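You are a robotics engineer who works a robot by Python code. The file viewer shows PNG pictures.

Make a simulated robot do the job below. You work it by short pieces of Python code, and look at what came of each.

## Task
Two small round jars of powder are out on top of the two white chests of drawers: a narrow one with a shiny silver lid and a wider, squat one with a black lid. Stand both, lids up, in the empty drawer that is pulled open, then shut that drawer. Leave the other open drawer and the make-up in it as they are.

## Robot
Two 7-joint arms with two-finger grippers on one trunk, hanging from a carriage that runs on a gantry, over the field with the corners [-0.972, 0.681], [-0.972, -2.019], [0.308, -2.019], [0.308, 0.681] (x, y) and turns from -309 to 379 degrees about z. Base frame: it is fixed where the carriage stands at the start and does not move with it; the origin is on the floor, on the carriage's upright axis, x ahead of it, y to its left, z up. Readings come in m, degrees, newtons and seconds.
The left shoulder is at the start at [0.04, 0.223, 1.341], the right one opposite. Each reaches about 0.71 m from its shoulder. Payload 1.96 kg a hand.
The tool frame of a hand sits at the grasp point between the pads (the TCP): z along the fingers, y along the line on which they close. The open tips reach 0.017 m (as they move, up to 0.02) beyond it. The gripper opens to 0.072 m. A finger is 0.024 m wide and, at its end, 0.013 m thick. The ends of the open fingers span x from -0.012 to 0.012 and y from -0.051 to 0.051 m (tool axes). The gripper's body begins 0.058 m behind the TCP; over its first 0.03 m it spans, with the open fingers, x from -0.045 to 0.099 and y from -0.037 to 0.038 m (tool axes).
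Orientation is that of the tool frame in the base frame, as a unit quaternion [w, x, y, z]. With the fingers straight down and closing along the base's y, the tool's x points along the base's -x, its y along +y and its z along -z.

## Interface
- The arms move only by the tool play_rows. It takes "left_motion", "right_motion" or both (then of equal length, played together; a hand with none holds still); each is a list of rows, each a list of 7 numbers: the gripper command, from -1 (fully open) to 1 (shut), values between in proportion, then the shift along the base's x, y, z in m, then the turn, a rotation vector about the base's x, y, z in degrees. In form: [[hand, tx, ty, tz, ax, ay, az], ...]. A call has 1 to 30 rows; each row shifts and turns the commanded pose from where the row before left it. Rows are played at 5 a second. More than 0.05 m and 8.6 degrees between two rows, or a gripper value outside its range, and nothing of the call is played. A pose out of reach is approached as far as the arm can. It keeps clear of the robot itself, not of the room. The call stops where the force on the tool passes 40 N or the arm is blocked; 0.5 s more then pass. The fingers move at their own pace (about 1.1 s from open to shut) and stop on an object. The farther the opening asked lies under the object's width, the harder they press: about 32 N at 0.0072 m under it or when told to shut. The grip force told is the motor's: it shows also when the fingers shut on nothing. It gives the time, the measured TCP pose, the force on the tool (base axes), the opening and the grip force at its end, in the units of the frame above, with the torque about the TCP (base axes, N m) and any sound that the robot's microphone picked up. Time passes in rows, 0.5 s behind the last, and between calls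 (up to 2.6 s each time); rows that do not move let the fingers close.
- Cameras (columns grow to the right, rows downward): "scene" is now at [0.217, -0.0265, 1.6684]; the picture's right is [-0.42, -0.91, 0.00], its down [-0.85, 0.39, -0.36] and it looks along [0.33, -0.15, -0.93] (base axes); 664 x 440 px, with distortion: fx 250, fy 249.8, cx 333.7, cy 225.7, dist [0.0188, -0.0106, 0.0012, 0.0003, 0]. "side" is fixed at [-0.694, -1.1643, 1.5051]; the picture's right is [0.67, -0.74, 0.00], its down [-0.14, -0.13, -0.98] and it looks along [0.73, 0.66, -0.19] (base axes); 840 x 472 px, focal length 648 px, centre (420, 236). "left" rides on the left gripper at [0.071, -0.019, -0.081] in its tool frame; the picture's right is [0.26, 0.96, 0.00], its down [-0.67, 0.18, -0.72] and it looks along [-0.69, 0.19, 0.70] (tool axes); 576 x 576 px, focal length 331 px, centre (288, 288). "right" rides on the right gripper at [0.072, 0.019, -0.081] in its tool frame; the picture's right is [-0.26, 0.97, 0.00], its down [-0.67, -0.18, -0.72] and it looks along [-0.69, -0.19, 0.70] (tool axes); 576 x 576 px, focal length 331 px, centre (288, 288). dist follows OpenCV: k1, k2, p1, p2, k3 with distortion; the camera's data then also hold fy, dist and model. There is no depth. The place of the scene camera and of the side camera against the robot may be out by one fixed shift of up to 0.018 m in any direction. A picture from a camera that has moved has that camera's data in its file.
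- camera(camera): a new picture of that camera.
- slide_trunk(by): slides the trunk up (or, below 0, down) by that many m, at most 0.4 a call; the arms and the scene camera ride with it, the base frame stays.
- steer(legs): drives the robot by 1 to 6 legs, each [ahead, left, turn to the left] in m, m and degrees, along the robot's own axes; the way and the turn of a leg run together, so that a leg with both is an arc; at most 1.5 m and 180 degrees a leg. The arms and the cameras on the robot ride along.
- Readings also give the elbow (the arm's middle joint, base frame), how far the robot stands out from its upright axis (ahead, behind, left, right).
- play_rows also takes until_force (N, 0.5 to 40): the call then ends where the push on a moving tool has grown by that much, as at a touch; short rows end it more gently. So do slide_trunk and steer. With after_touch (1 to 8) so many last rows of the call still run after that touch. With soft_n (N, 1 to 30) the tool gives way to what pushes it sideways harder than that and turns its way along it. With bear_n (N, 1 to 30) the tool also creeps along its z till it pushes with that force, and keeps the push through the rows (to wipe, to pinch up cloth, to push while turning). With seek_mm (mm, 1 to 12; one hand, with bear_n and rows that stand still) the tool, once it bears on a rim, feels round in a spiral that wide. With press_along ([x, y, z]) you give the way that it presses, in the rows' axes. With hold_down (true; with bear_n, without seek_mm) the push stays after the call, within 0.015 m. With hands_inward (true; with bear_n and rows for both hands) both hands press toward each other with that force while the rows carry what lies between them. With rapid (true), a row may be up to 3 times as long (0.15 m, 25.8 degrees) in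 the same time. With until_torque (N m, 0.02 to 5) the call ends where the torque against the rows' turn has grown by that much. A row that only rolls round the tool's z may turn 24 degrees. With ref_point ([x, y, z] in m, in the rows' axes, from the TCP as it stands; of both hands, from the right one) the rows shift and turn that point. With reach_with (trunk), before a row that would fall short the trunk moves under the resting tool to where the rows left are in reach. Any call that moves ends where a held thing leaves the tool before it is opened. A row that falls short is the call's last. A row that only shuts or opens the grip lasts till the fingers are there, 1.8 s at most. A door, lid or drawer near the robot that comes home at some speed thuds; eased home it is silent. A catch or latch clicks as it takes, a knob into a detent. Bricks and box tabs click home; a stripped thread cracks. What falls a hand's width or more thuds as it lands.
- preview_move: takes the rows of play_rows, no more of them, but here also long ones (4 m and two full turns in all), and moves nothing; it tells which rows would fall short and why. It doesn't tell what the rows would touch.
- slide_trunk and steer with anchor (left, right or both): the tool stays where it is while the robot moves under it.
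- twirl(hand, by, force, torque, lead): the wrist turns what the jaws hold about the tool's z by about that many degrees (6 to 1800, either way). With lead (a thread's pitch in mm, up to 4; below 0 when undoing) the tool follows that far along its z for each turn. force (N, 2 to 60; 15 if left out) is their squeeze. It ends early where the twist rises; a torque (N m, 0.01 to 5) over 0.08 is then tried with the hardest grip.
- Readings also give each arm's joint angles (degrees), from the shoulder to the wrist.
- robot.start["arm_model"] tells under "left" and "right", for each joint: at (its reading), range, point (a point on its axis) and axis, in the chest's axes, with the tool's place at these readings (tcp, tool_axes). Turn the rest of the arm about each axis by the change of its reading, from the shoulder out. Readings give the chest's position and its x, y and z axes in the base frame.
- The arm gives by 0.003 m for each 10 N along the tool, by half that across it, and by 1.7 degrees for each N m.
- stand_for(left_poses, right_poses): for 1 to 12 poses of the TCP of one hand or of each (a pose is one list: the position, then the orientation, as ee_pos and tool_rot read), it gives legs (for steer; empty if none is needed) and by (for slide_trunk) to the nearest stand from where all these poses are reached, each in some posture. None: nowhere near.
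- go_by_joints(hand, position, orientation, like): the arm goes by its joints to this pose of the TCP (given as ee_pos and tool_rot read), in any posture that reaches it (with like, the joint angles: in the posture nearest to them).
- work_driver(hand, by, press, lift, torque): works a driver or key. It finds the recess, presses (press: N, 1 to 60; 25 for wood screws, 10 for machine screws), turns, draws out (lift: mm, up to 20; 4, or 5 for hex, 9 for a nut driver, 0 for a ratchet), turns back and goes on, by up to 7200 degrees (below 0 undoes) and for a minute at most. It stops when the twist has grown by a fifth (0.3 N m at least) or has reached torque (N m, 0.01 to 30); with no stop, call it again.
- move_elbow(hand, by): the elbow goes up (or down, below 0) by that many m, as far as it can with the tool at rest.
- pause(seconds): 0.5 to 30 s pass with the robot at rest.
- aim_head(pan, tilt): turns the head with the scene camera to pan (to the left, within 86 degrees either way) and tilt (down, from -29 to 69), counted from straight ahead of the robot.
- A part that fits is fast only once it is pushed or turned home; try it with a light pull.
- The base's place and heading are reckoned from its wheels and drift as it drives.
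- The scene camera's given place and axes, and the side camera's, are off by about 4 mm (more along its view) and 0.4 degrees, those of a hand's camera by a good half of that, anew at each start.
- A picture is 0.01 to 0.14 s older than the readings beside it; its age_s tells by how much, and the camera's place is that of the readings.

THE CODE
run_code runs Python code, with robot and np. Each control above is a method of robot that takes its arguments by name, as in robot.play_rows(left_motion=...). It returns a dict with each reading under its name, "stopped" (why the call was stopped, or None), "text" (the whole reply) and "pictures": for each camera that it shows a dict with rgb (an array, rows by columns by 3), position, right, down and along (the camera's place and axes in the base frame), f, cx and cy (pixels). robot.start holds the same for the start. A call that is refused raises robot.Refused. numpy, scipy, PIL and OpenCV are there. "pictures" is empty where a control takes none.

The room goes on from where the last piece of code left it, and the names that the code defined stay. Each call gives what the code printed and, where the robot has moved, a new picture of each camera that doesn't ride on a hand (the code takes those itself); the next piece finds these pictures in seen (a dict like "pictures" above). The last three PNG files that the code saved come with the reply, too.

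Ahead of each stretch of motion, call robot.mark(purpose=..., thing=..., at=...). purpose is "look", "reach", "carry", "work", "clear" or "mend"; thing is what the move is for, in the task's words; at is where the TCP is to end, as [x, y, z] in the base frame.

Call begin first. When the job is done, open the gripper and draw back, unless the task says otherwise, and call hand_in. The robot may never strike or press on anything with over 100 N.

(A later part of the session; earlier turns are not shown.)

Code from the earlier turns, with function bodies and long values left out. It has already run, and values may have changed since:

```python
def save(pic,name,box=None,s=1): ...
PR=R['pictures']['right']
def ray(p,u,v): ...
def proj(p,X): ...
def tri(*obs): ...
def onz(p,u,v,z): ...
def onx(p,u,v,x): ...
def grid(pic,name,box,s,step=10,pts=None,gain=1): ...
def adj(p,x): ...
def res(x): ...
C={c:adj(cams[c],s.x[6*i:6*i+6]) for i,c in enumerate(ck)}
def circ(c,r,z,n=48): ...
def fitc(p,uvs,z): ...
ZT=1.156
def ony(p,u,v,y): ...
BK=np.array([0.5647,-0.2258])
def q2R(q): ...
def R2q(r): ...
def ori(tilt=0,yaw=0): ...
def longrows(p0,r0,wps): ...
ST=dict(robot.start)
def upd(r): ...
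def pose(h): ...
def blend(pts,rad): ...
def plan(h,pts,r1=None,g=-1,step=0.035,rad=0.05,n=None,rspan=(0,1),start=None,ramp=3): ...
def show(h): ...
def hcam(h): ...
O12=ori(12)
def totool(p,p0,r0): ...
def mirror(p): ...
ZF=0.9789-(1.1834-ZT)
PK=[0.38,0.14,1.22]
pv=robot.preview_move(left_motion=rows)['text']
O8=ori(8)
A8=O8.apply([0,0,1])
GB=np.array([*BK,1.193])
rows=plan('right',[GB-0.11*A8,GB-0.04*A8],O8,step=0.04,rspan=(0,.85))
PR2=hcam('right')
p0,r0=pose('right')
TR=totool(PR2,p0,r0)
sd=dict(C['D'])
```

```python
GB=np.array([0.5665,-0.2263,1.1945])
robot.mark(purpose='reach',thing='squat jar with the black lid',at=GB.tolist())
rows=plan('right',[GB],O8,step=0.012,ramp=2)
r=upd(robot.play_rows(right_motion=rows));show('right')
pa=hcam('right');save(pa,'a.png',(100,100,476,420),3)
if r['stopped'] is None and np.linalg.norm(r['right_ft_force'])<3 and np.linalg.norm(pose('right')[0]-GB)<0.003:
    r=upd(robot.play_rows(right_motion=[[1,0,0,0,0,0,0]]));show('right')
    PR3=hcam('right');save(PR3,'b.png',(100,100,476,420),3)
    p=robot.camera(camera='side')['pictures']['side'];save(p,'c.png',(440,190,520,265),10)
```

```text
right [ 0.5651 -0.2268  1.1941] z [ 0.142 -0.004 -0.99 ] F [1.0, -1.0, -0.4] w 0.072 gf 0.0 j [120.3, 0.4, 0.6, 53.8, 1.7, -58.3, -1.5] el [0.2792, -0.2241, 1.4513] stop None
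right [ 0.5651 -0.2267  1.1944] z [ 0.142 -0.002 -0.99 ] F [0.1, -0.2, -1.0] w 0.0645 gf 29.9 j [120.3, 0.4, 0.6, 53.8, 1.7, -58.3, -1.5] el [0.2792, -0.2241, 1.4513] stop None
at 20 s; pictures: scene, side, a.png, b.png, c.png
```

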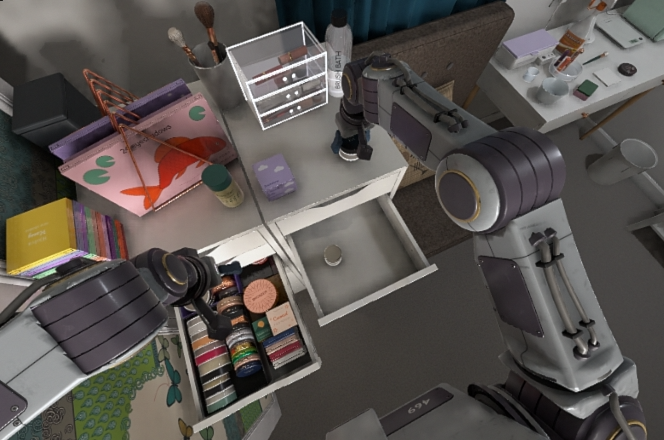

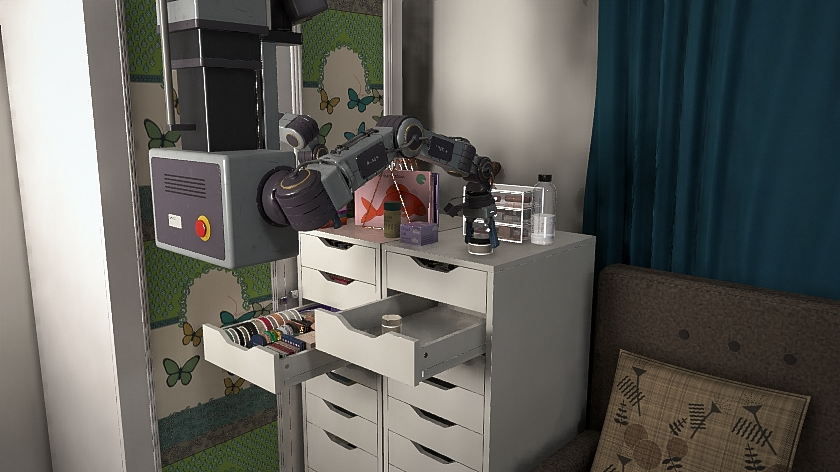

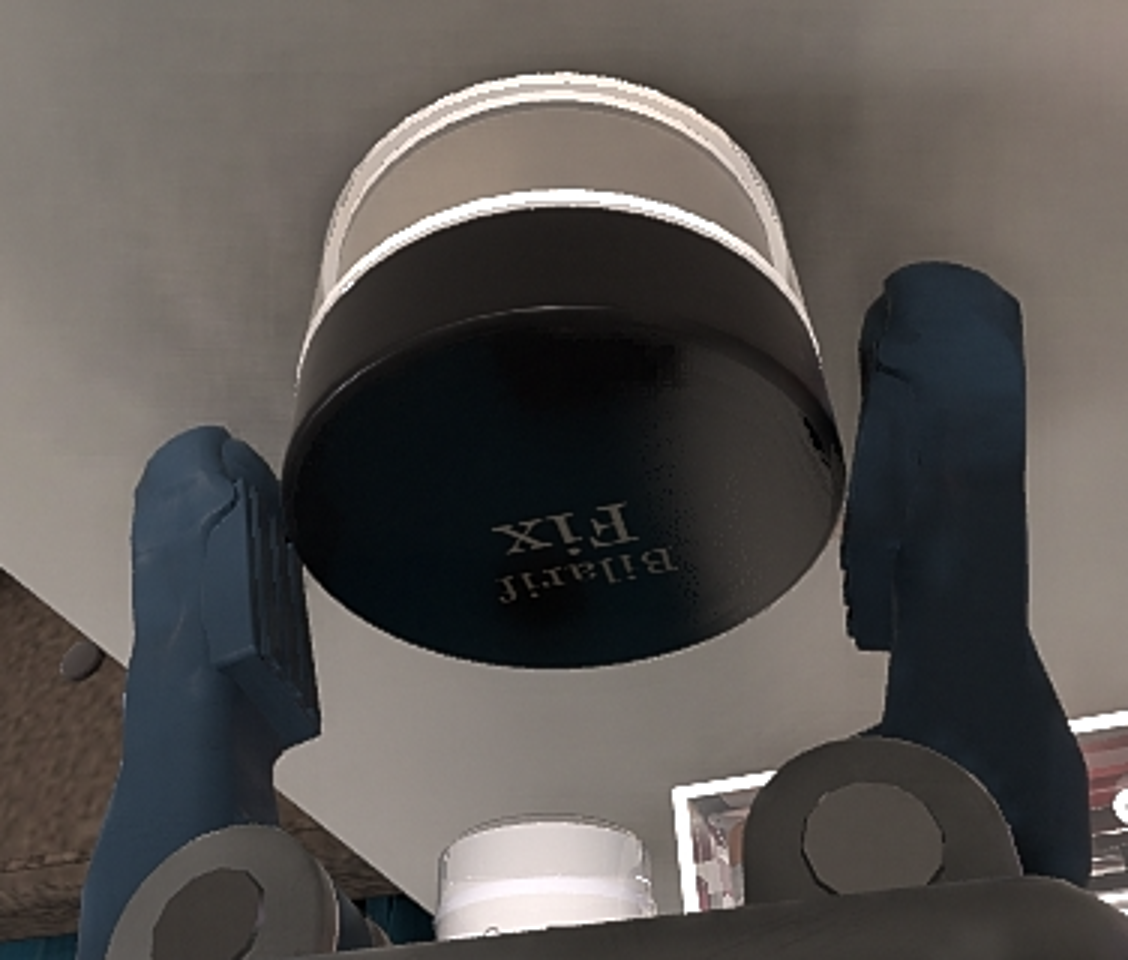

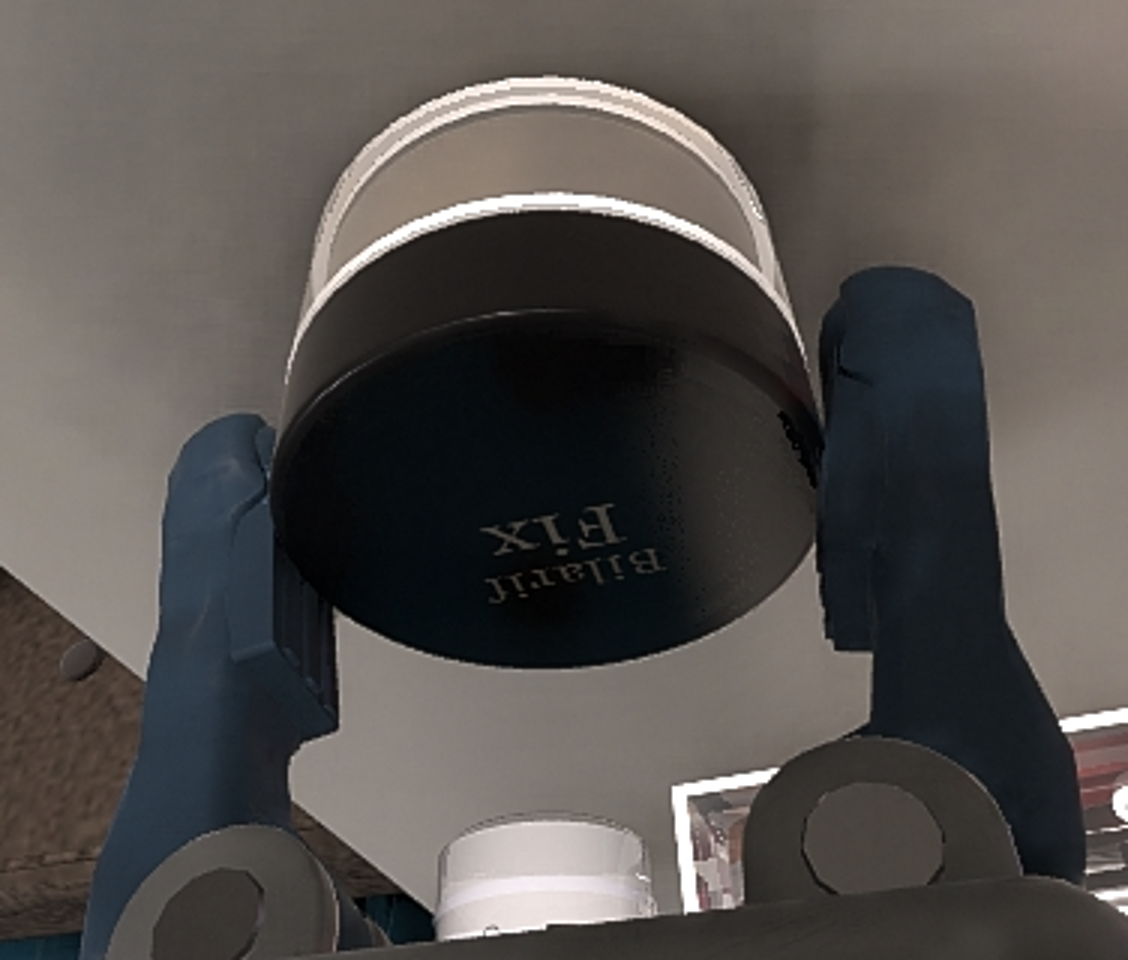

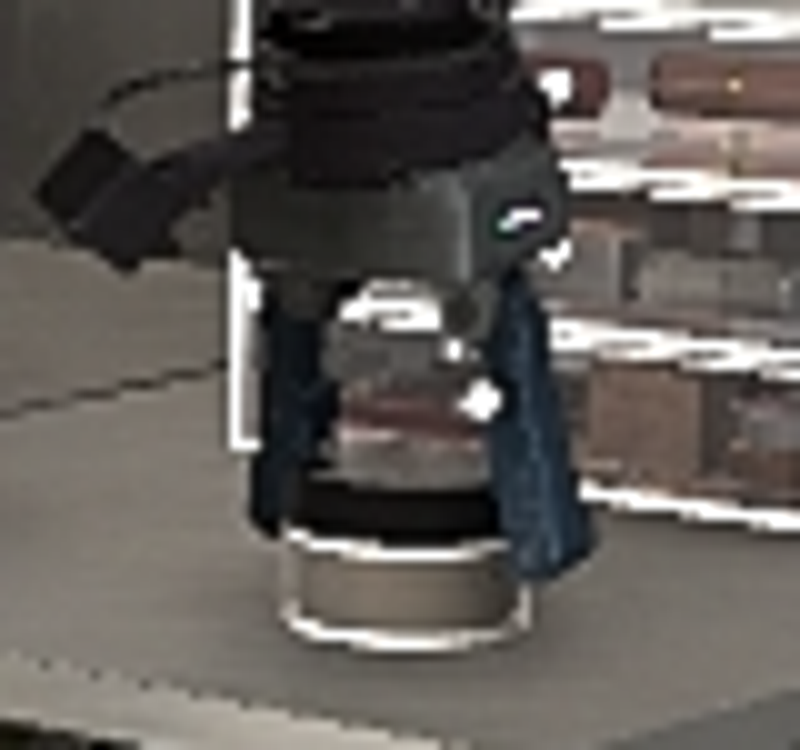

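```python
PBK=np.array([0.385,-0.21,ZF+1.1944-ZT])
robot.mark(purpose='carry',thing='squat jar with the black lid',at=PBK.tolist())
rows=plan('right',[[0.560,-0.226,1.217]],None,g=1,step=0.012,ramp=2)
r=upd(robot.play_rows(right_motion=rows));show('right')
PR4=hcam('right');save(PR4,'a.png',(100,100,476,420),3)
p=robot.camera(camera='side')['pictures']['side'];save(p,'c.png',(440,190,520,265),10)
```

```text
right [ 0.5598 -0.2255  1.2157] z [ 0.142 -0.002 -0.99 ] F [0.0, 1.0, -0.6] w 0.0645 gf 29.9 j [124.2, 0.4, 0.6, 56.1, 1.7, -59.7, -1.5] el [0.2697, -0.2244, 1.4641] stop None
at 21 s; pictures: scene, side, a.png, c.png
```

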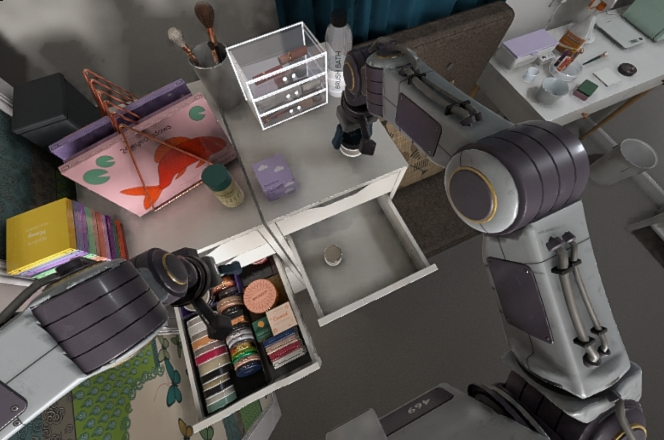

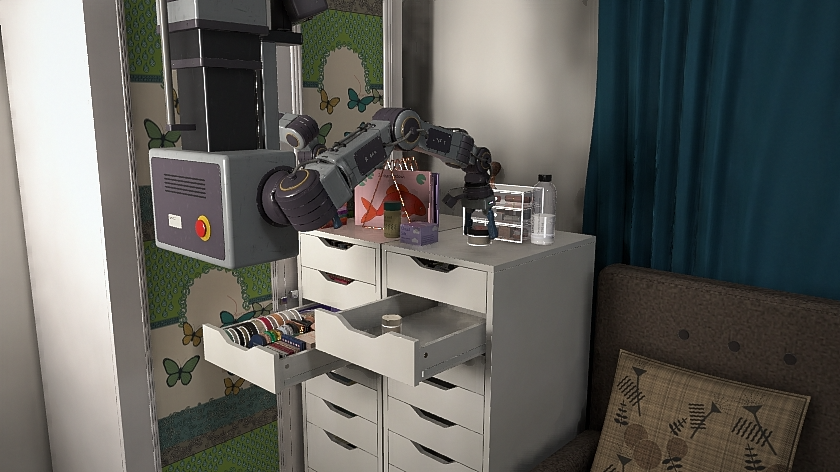

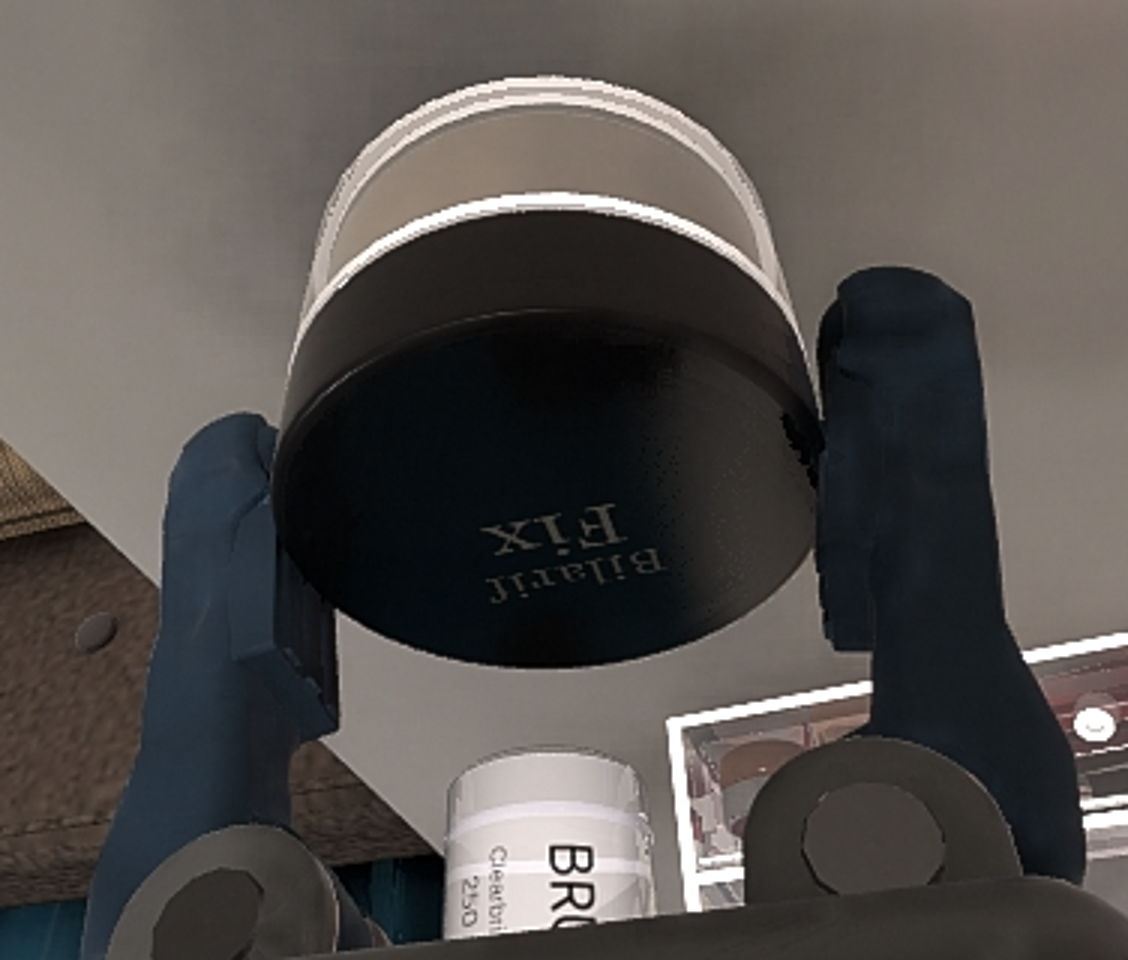

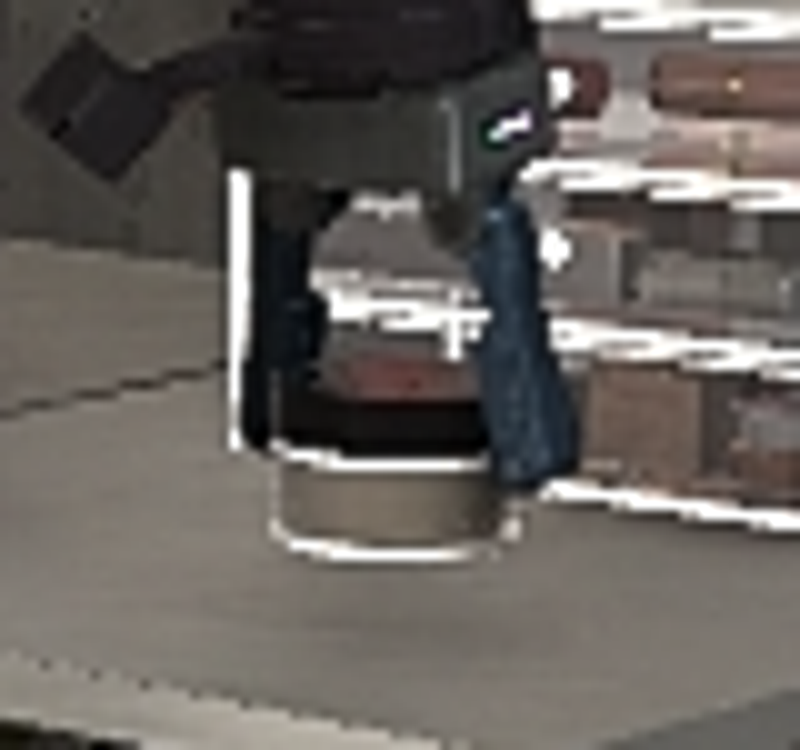

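```python
rows=plan('right',[[0.385,-0.21,1.225],[0.385,-0.21,0.999]],None,g=1,step=0.032,rad=0.08)
pv=robot.preview_move(right_motion=rows)['text'];print(pv,len(rows))
if 'every row' in pv:
    r=upd(robot.play_rows(right_motion=rows));show('right')
    if r['stopped'] is None and r['right_gripper_width']>0.06:
        r=upd(robot.play_rows(right_motion=[[1,0,0,-0.003,0,0,0]]*7,until_force=3));show('right')
    p=hcam('right');save(p,'a.png',s=1.5)
```

```text
every row is in reach 15
right [ 0.3866 -0.2092  1.0007] z [ 0.144  0.    -0.99 ] F [-0.1, 0.3, -0.8] w 0.0645 gf 29.7 j [117.1, -0.9, 2.6, 106.6, 2.3, -2.3, 1.6] el [0.2846, -0.2153, 1.4347] stop None
right [ 0.3862 -0.2098  0.9897] z [ 0.144 -0.002 -0.99 ] F [1.1, 0.7, 0.5] w 0.0645 gf 29.1 j [115.0, -0.8, 2.4, 105.3, 2.2, -1.5, 1.4] el [0.2895, -0.2174, 1.4255] stop stopped in row 5 (right hand): the force on the tool changed by as much as was asked; the commanded pose now lies on the row's line, as far along as the tool got
at 26 s; pictures: scene, side, a.png
```

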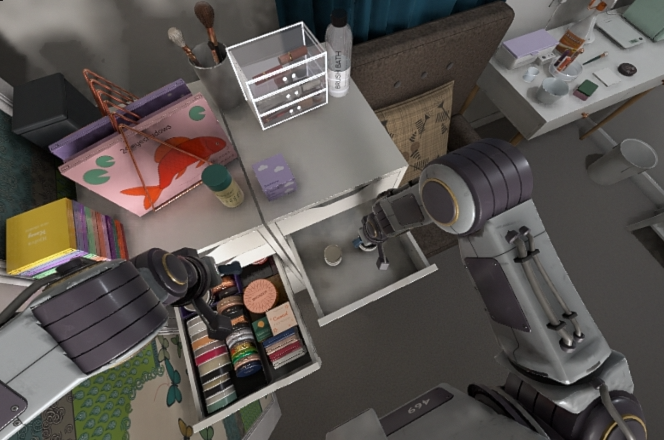

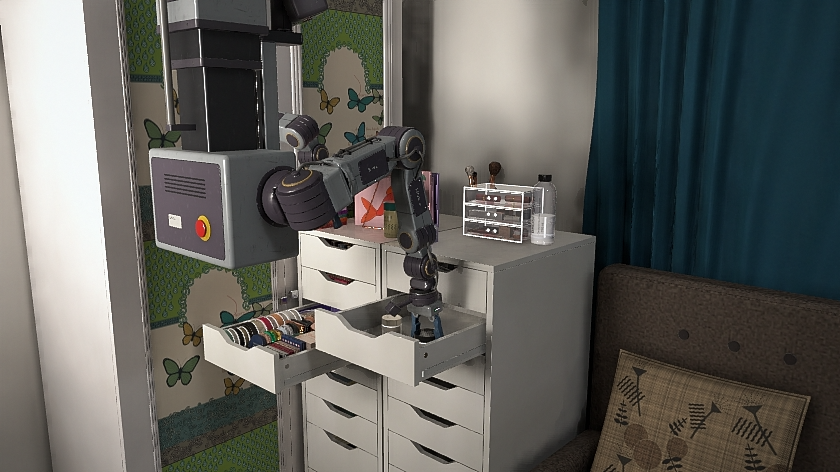

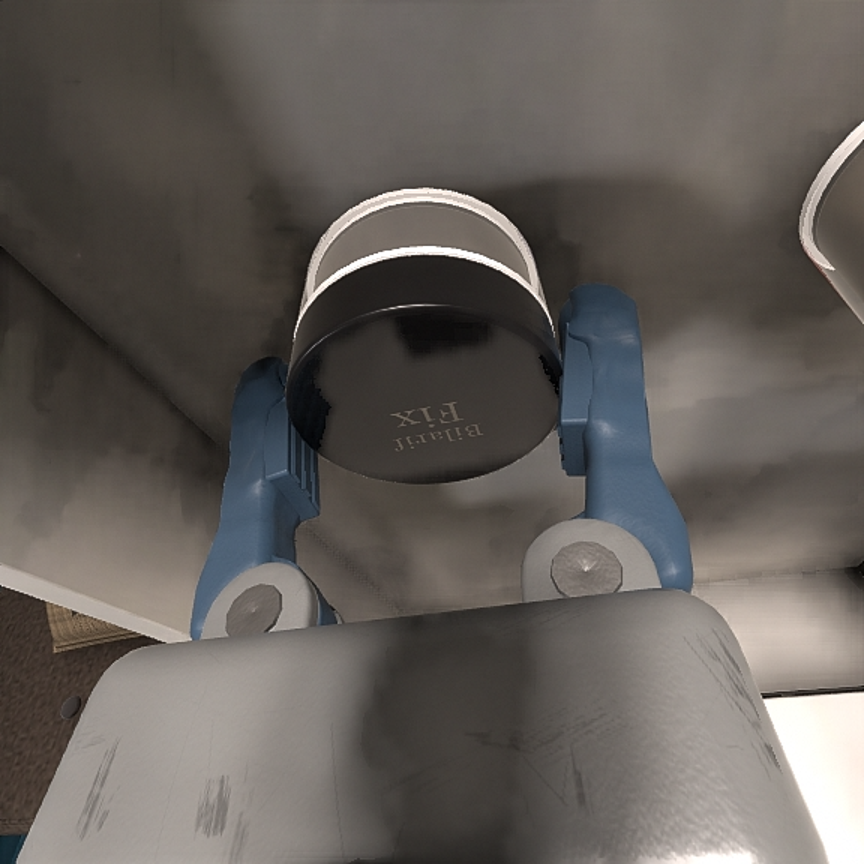

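```python
UP=[0.345,-0.19,1.09]
robot.mark(purpose='clear',thing='squat jar with the black lid',at=UP)
rows=[[-1,0,0,0,0,0,0]]+plan('right',[[0.380,-0.21,1.06],UP],ori(16),g=-1,step=0.03,rad=0.035,rspan=(0.35,1),ramp=2)
r=upd(robot.play_rows(right_motion=rows));show('right')
p=hcam('right');save(p,'a.png',s=1.5)
p=robot.camera(camera='scene')['pictures']['scene'];save(p,'b.png',(220,110,460,340),4)
p0,r0=pose('right');O38=ori(38)
wr=[(-1,[0.335,-0.17,1.05],ori(28)),(-1,[0.345,-0.16,0.995],O38),(-1,[0.48,-0.16,0.995],O38),(-1,[0.615,-0.16,0.995],O38)]
print(robot.preview_move(right_motion=longrows(p0,r0,wr))['text'])
print(ST['stands out'])
```

```text
right [ 0.3451 -0.1904  1.0903] z [ 0.275 -0.001 -0.961] F [-0.3, -0.2, -0.5] w 0.0719 gf 0.0 j [139.8, -3.1, 7.1, 130.9, 4.2, 7.1, 6.7] el [0.2287, -0.2012, 1.5206] stop None
every row is in reach
[0.413, 0.094, 0.39, 0.276]
at 28 s; pictures: scene, side, a.png, b.png
```

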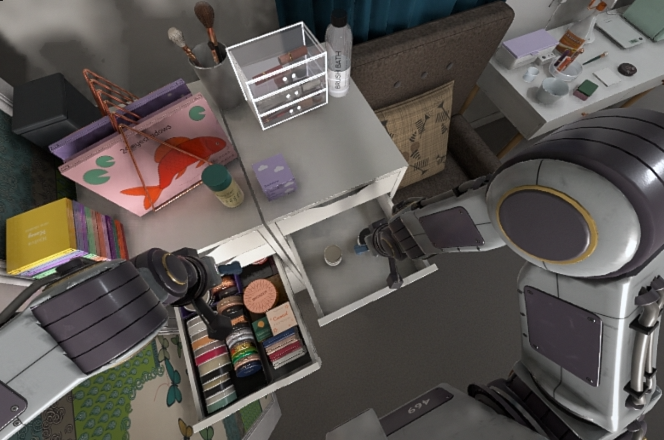

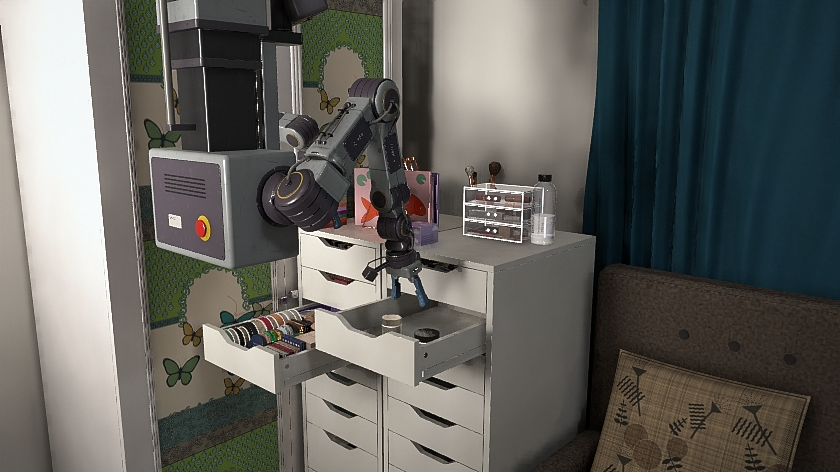

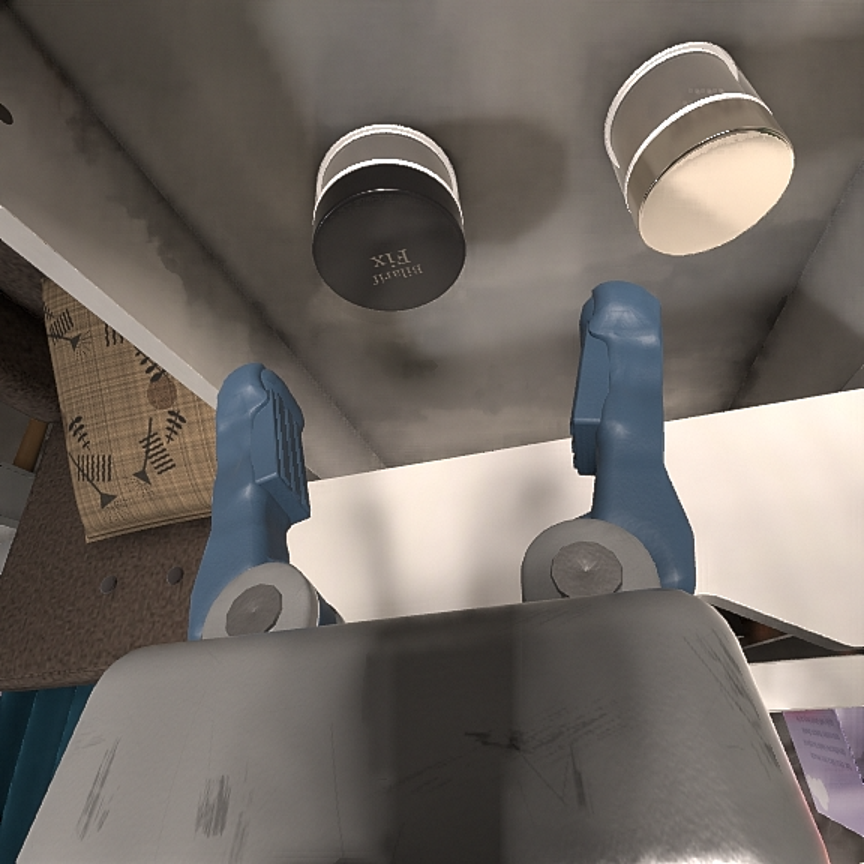

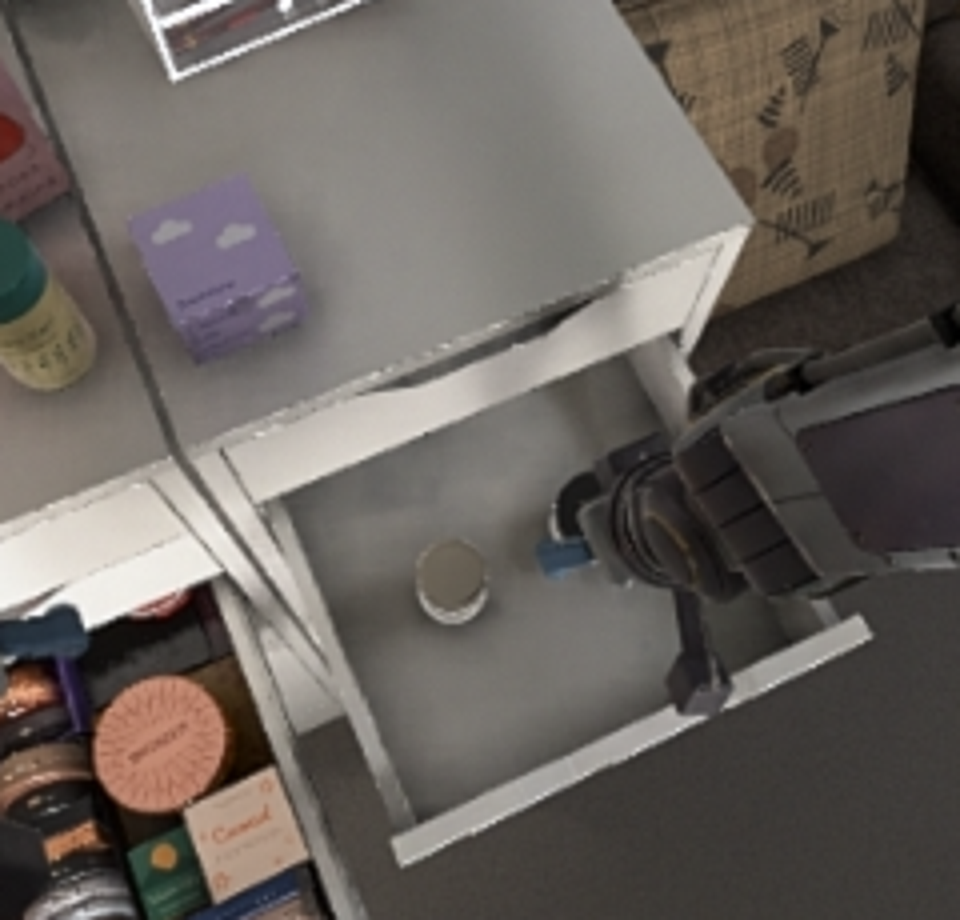

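```python
sc=dict(C['S']);sc['rgb']=seen['scene']['rgb']
grid(sc,'a.png',(0,280,400,440),3.5,20,gain=1.6)
sd=dict(C['D']);sd['rgb']=seen['side']['rgb']
grid(sd,'b.png',(0,0,340,472),2.5,20)
pl=hcam('left');save(pl,'c.png',s=1.5)
for uv in[(281,408),(270,439)]:print(onz(sc,*uv,0))
print(tri((sc,172,372),(sd,183,371)),tri((sc,186,430),(sd,155,135)))
```

```text
[-0.0544  0.4198  0.    ]
[-0.1593  0.5201  0.    ]
(array([0.2502, 0.5708, 0.7051]), [0.0693, 0.0693]) (array([0.0887, 0.194 , 1.4054]), [0.1205, 0.1205])
at 28 s; pictures: a.png, b.png, c.png
```

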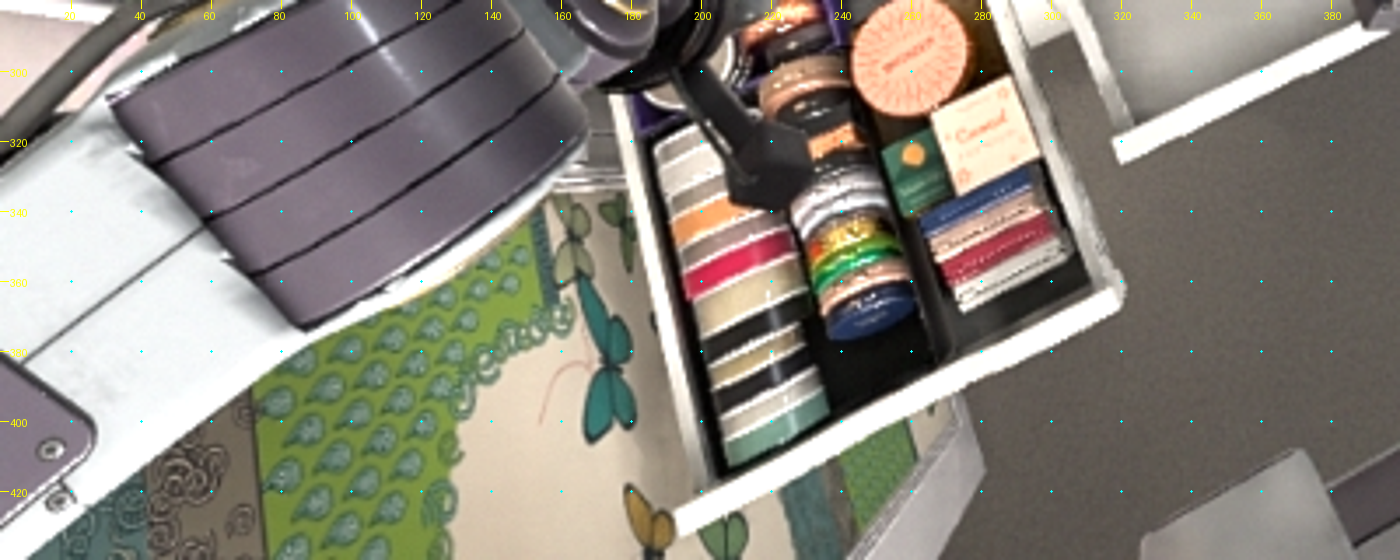

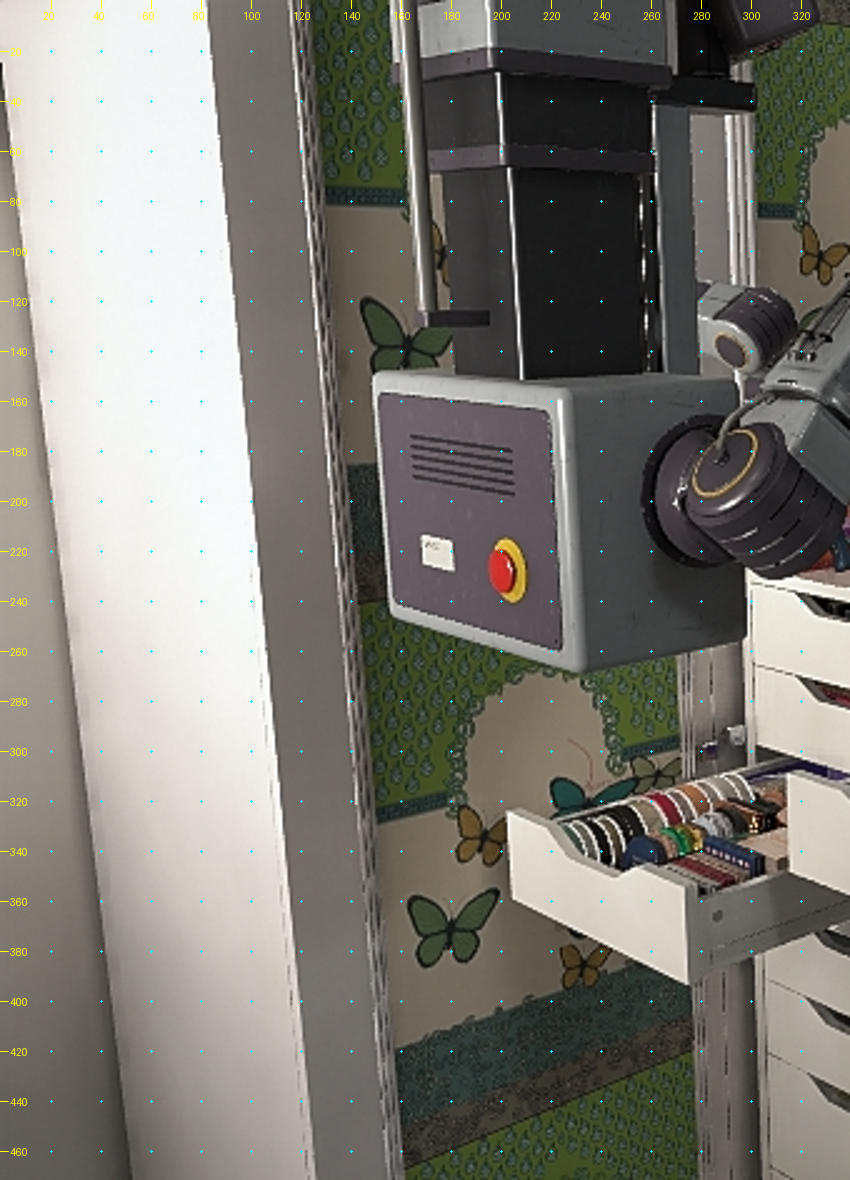

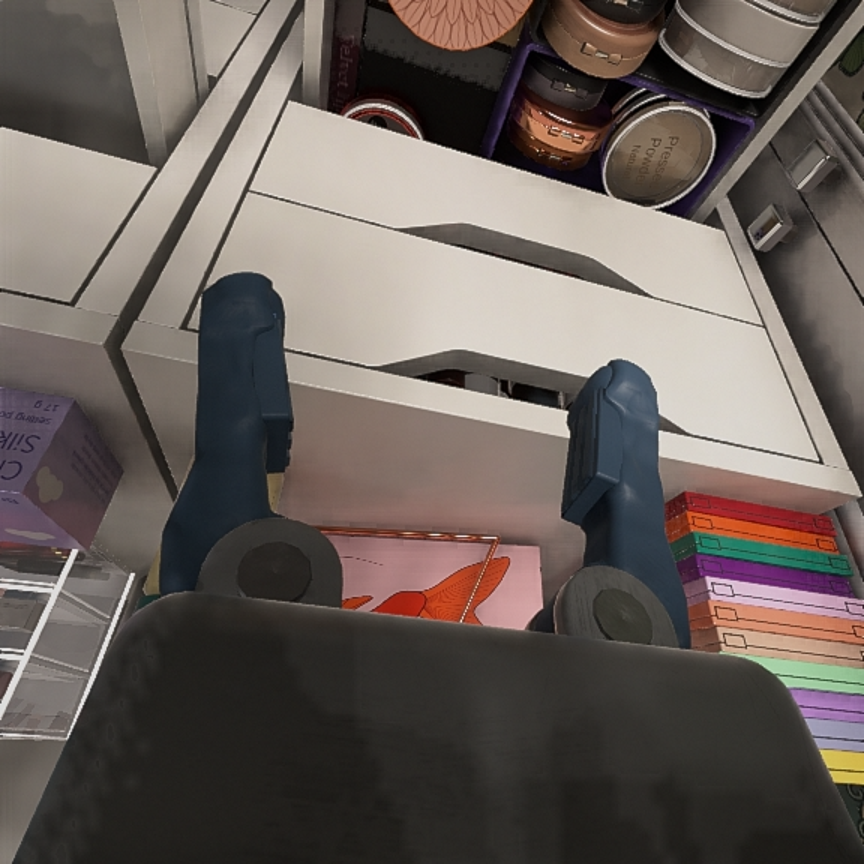

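```python
W,e=tri((sc,174,384),(sd,235,324));print(W,e)
if W[1]>0.42:
    robot.mark(purpose='reach',thing='front of the drawer with the jars',at=[0.197,-0.16,0.995])
    r=upd(robot.steer(legs=[[-0.15,0,0]]));print(r['text'])
```

```text
[0.2603 0.4154 0.897 ] [0.0019, 0.0019]
at 28 s; pictures: none, as the robot has not moved
```

```python
wr=[(-1,[0.335,-0.15,1.05],ori(28)),(-1,[0.345,-0.135,0.995],O38),(-1,[0.48,-0.135,0.995],O38),(-1,[0.615,-0.135,0.995],O38)]
pv=robot.preview_move(right_motion=longrows(*pose('right'),wr))['text'];print(pv)
if 'every row' in pv:
    robot.mark(purpose='reach',thing='front of the drawer with the jars',at=[0.197,-0.165,0.995])
    r=upd(robot.steer(legs=[[-0.15,-0.03,0]]));print(r['text'])
    PR5=hcam('right')
    edge=[[0.2265,y,z] for y in np.linspace(-.316,.0056,30) for z in(1.0375,0.939,1.014)]
    grid(PR5,'a.png',(0,0,576,576),2,50,pts=edge)
```

```text
every row is in reach
clock: 29.8
left_ee_pos: [0.2269, 0.1122, 1.2209]
left_tool_rot: [0.104, 0.001, 0.995, -0.002]
left_ft_force: [0.2, -0.4, -0.7]
left_moment: [-0.01, 0.0, 0.0]
left_gripper_width: 0.0717
left_grip_force: 0.0
left_joint angles: [131.2, 28.4, 64.7, 114.6, 69.6, -18.8, -6.1]
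left_elbow: [0.0724, 0.296, 1.4919]
right_ee_pos: [0.1926, -0.2198, 1.0893]
right_tool_rot: [0.139, -0.003, 0.99, -0.001]
right_ft_force: [-0.1, -0.5, -0.8]
right_moment: [-0.02, -0.03, -0.02]
right_gripper_width: 0.0719
right_grip_force: 0.1
right_joint angles: [139.8, -3.1, 7.1, 130.9, 4.2, 7.0, 6.7]
right_elbow: [0.0768, -0.235, 1.5225]
trunk travel left (down, up): [-0.745, 0.095]
robot x, y, heading: [-0.152, -0.0339, 0.0]
stands out: [0.413, 0.094, 0.39, 0.276]
chest position: [-0.1521, -0.0295, 1.3413]
chest axes: [[1.0, 0.0, -0.0001], [0.0, 1.0, 0.0], [0.0001, 0.0, 1.0]]
head pan, tilt: [-24.9, 68.8]
at 30 s; pictures: scene, side, a.png
```

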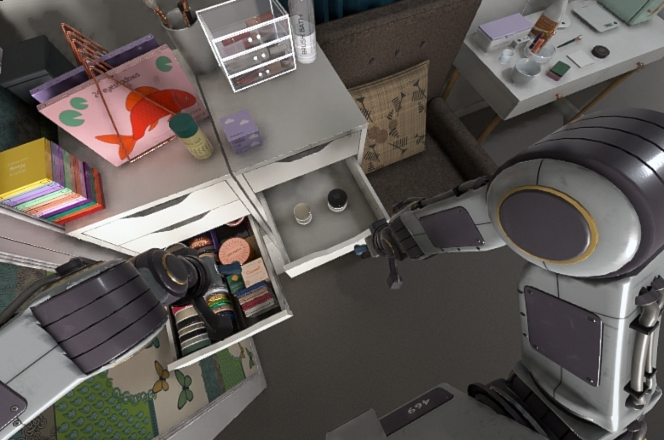

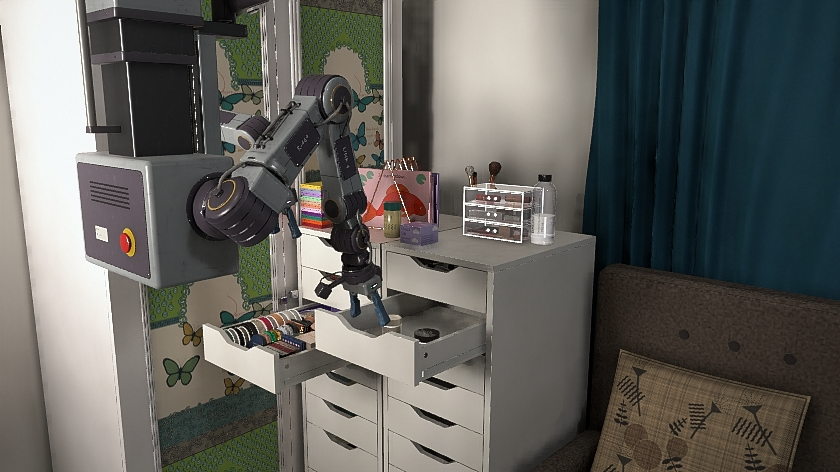

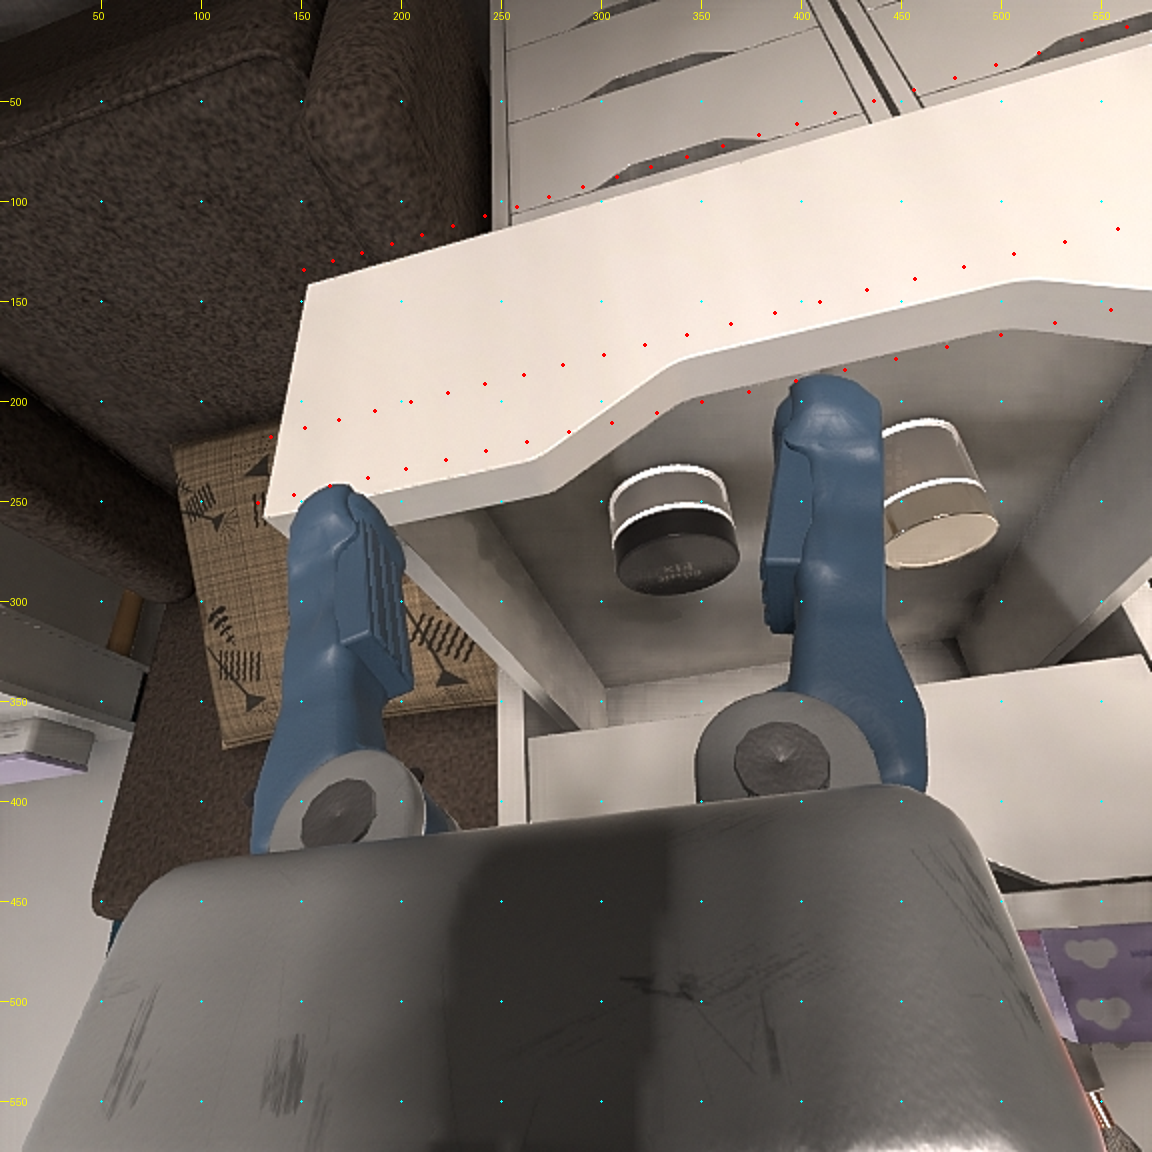

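```python
robot.mark(purpose='reach',thing='front of the drawer with the jars',at=[0.200,-0.165,0.995])
rows=plan('right',[[0.185,-0.168,1.005],[0.200,-0.165,0.995]],O38,g=-1,step=0.028,rad=0.02,ramp=2)
r=upd(robot.play_rows(right_motion=rows));show('right')
if r['stopped'] is None:
    robot.mark(purpose='work',thing='drawer with the jars',at=[0.452,-0.165,0.995])
    x0=pose('right')[0][0]
    st=np.array([4,5,5,5,7,10,13]+[16]*10+[13,10,7,5],float)/1000
    st[7:17]+=((0.432-x0)-st.sum())/10
    r=upd(robot.play_rows(right_motion=[[-1,float(s),0,0,0,0,0] for s in st]));show('right');print(r['text'])
    p=hcam('right');save(p,'a.png',s=1.5)
```

```text
right [ 0.2002 -0.1666  0.9968] z [ 0.617  0.003 -0.787] F [-0.1, 0.4, 0.2] w 0.0719 gf 0.1 j [107.1, -11.9, 21.1, 121.2, 36.7, 47.6, 32.0] el [0.1377, -0.19, 1.3919] stop None
right [ 0.4279 -0.1654  0.9955] z [ 0.613  0.002 -0.79 ] F [-2.6, -0.9, -0.9] w 0.0719 gf 0.0 j [94.5, -6.4, 13.4, 58.7, 14.6, 3.1, -1.4] el [0.1476, -0.2179, 1.3363] stop None
clock: 36.3
left_ee_pos: [0.2272, 0.1105, 1.2204]
left_tool_rot: [0.104, 0.001, 0.995, -0.002]
left_ft_force: [-0.2, -0.9, 0.2]
left_moment: [0.02, -0.03, -0.01]
left_gripper_width: 0.0717
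left_grip_force: 0.1
left_joint angles: [131.1, 28.4, 64.7, 114.6, 69.6, -18.8, -6.1]
left_elbow: [0.0724, 0.296, 1.4919]
right_ee_pos: [0.4279, -0.1654, 0.9955]
right_tool_rot: [0.324, 0.0, 0.946, 0.001]
right_ft_force: [-2.6, -0.9, -0.9]
right_moment: [0.01, 0.02, -0.04]
right_gripper_width: 0.0719
right_grip_force: 0.0
right_joint angles: [94.5, -6.4, 13.4, 58.7, 14.6, 3.1, -1.4]
right_elbow: [0.1476, -0.2179, 1.3363]
right joints allow a turn about the tool's z of: [300.0, -200.0]
trunk travel left (down, up): [-0.745, 0.095]
robot x, y, heading: [-0.1524, -0.034, 0.0]
stands out: [0.603, 0.094, 0.39, 0.279]
chest position: [-0.1542, -0.0285, 1.3415]
chest axes: [[1.0, 0.0, -0.0004], [0.0, 1.0, -0.0001], [0.0004, 0.0001, 1.0]]
head pan, tilt: [-24.9, 68.8]
at 36 s; pictures: scene, side, a.png
```

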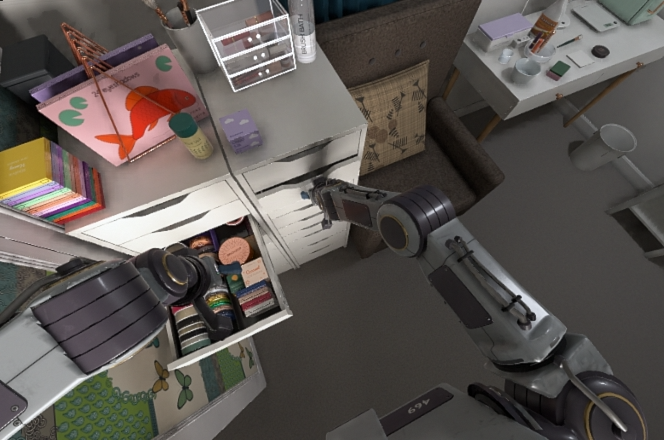

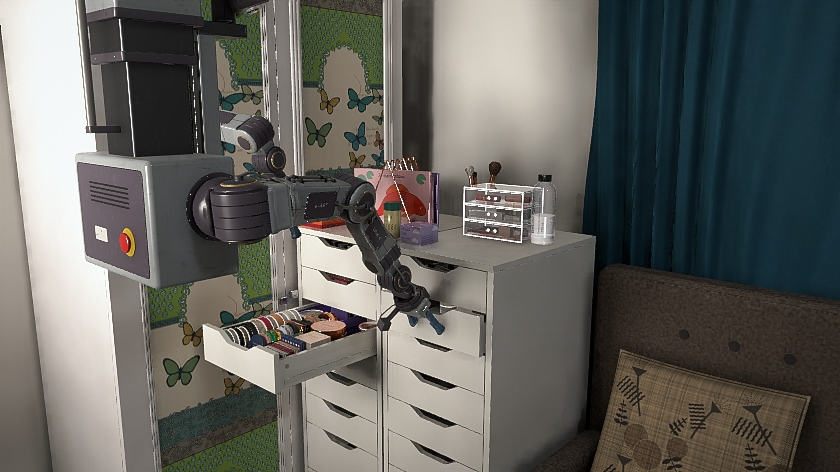

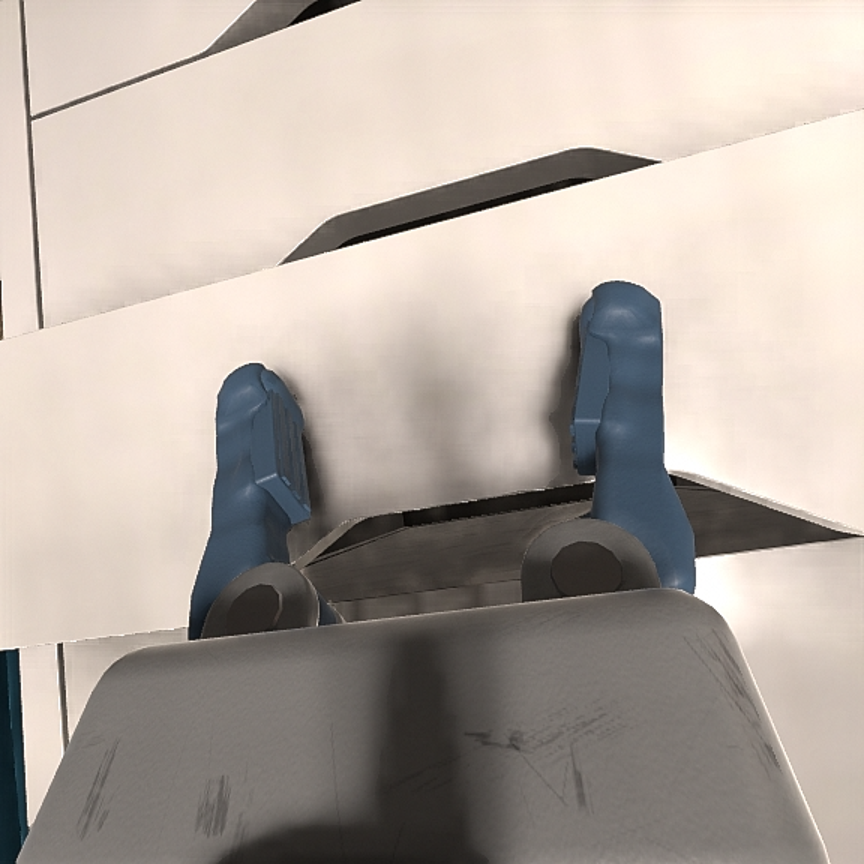

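```python
robot.mark(purpose='work',thing='drawer with the jars',at=[0.457,-0.165,0.995])
r=upd(robot.play_rows(right_motion=[[-1,0.0035,0,0,0,0,0]]*13,until_force=8));show('right');print(r['text'])
p=hcam('right');save(p,'a.png',s=1.5)
p=robot.camera(camera='side')['pictures']['side'];save(p,'b.png',(370,250,510,400),6)
```

```text
right [ 0.4502 -0.1661  0.9959] z [ 0.618  0.002 -0.786] F [-1.0, -0.1, -0.3] w 0.0719 gf 0.0 j [89.5, -7.3, 12.3, 46.8, 14.0, -3.4, -2.9] el [0.1445, -0.2089, 1.3134] stop stopped in row 8 (right hand): the force on the tool changed by as much as was asked; the commanded pose now lies on the row's line, as far along as the tool got
clock: 38.5
left_ee_pos: [0.2275, 0.1106, 1.2205]
left_tool_rot: [0.104, 0.001, 0.995, -0.002]
left_ft_force: [0.0, 0.1, 0.0]
left_moment: [0.01, -0.01, -0.02]
left_gripper_width: 0.0717
left_grip_force: 0.0
left_joint angles: [131.1, 28.4, 64.7, 114.6, 69.6, -18.8, -6.1]
left_elbow: [0.0724, 0.296, 1.4919]
right_ee_pos: [0.4502, -0.1661, 0.9959]
right_tool_rot: [0.327, 0.0, 0.945, 0.001]
right_ft_force: [-1.0, -0.1, -0.3]
right_moment: [0.01, 0.03, 0.0]
right_gripper_width: 0.0719
right_grip_force: 0.0
right_joint angles: [89.5, -7.3, 12.3, 46.8, 14.0, -3.4, -2.9]
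right_elbow: [0.1445, -0.2089, 1.3134]
right joints allow a turn about the tool's z of: [310.0, -210.0]
trunk travel left (down, up): [-0.745, 0.095]
robot x, y, heading: [-0.1523, -0.0339, 0.0]
stands out: [0.625, 0.094, 0.39, 0.28]
chest position: [-0.1539, -0.0285, 1.3415]
chest axes: [[1.0, 0.0001, -0.0001], [-0.0001, 1.0, 0.0], [0.0001, 0.0, 1.0]]
head pan, tilt: [-24.9, 68.8]
heard: click
stopped in row 8 (right hand): the force on the tool changed by as much as was asked; the commanded pose now lies on the row's line, as far along as the tool got
at 38 s; pictures: scene, side, a.png, b.png
```

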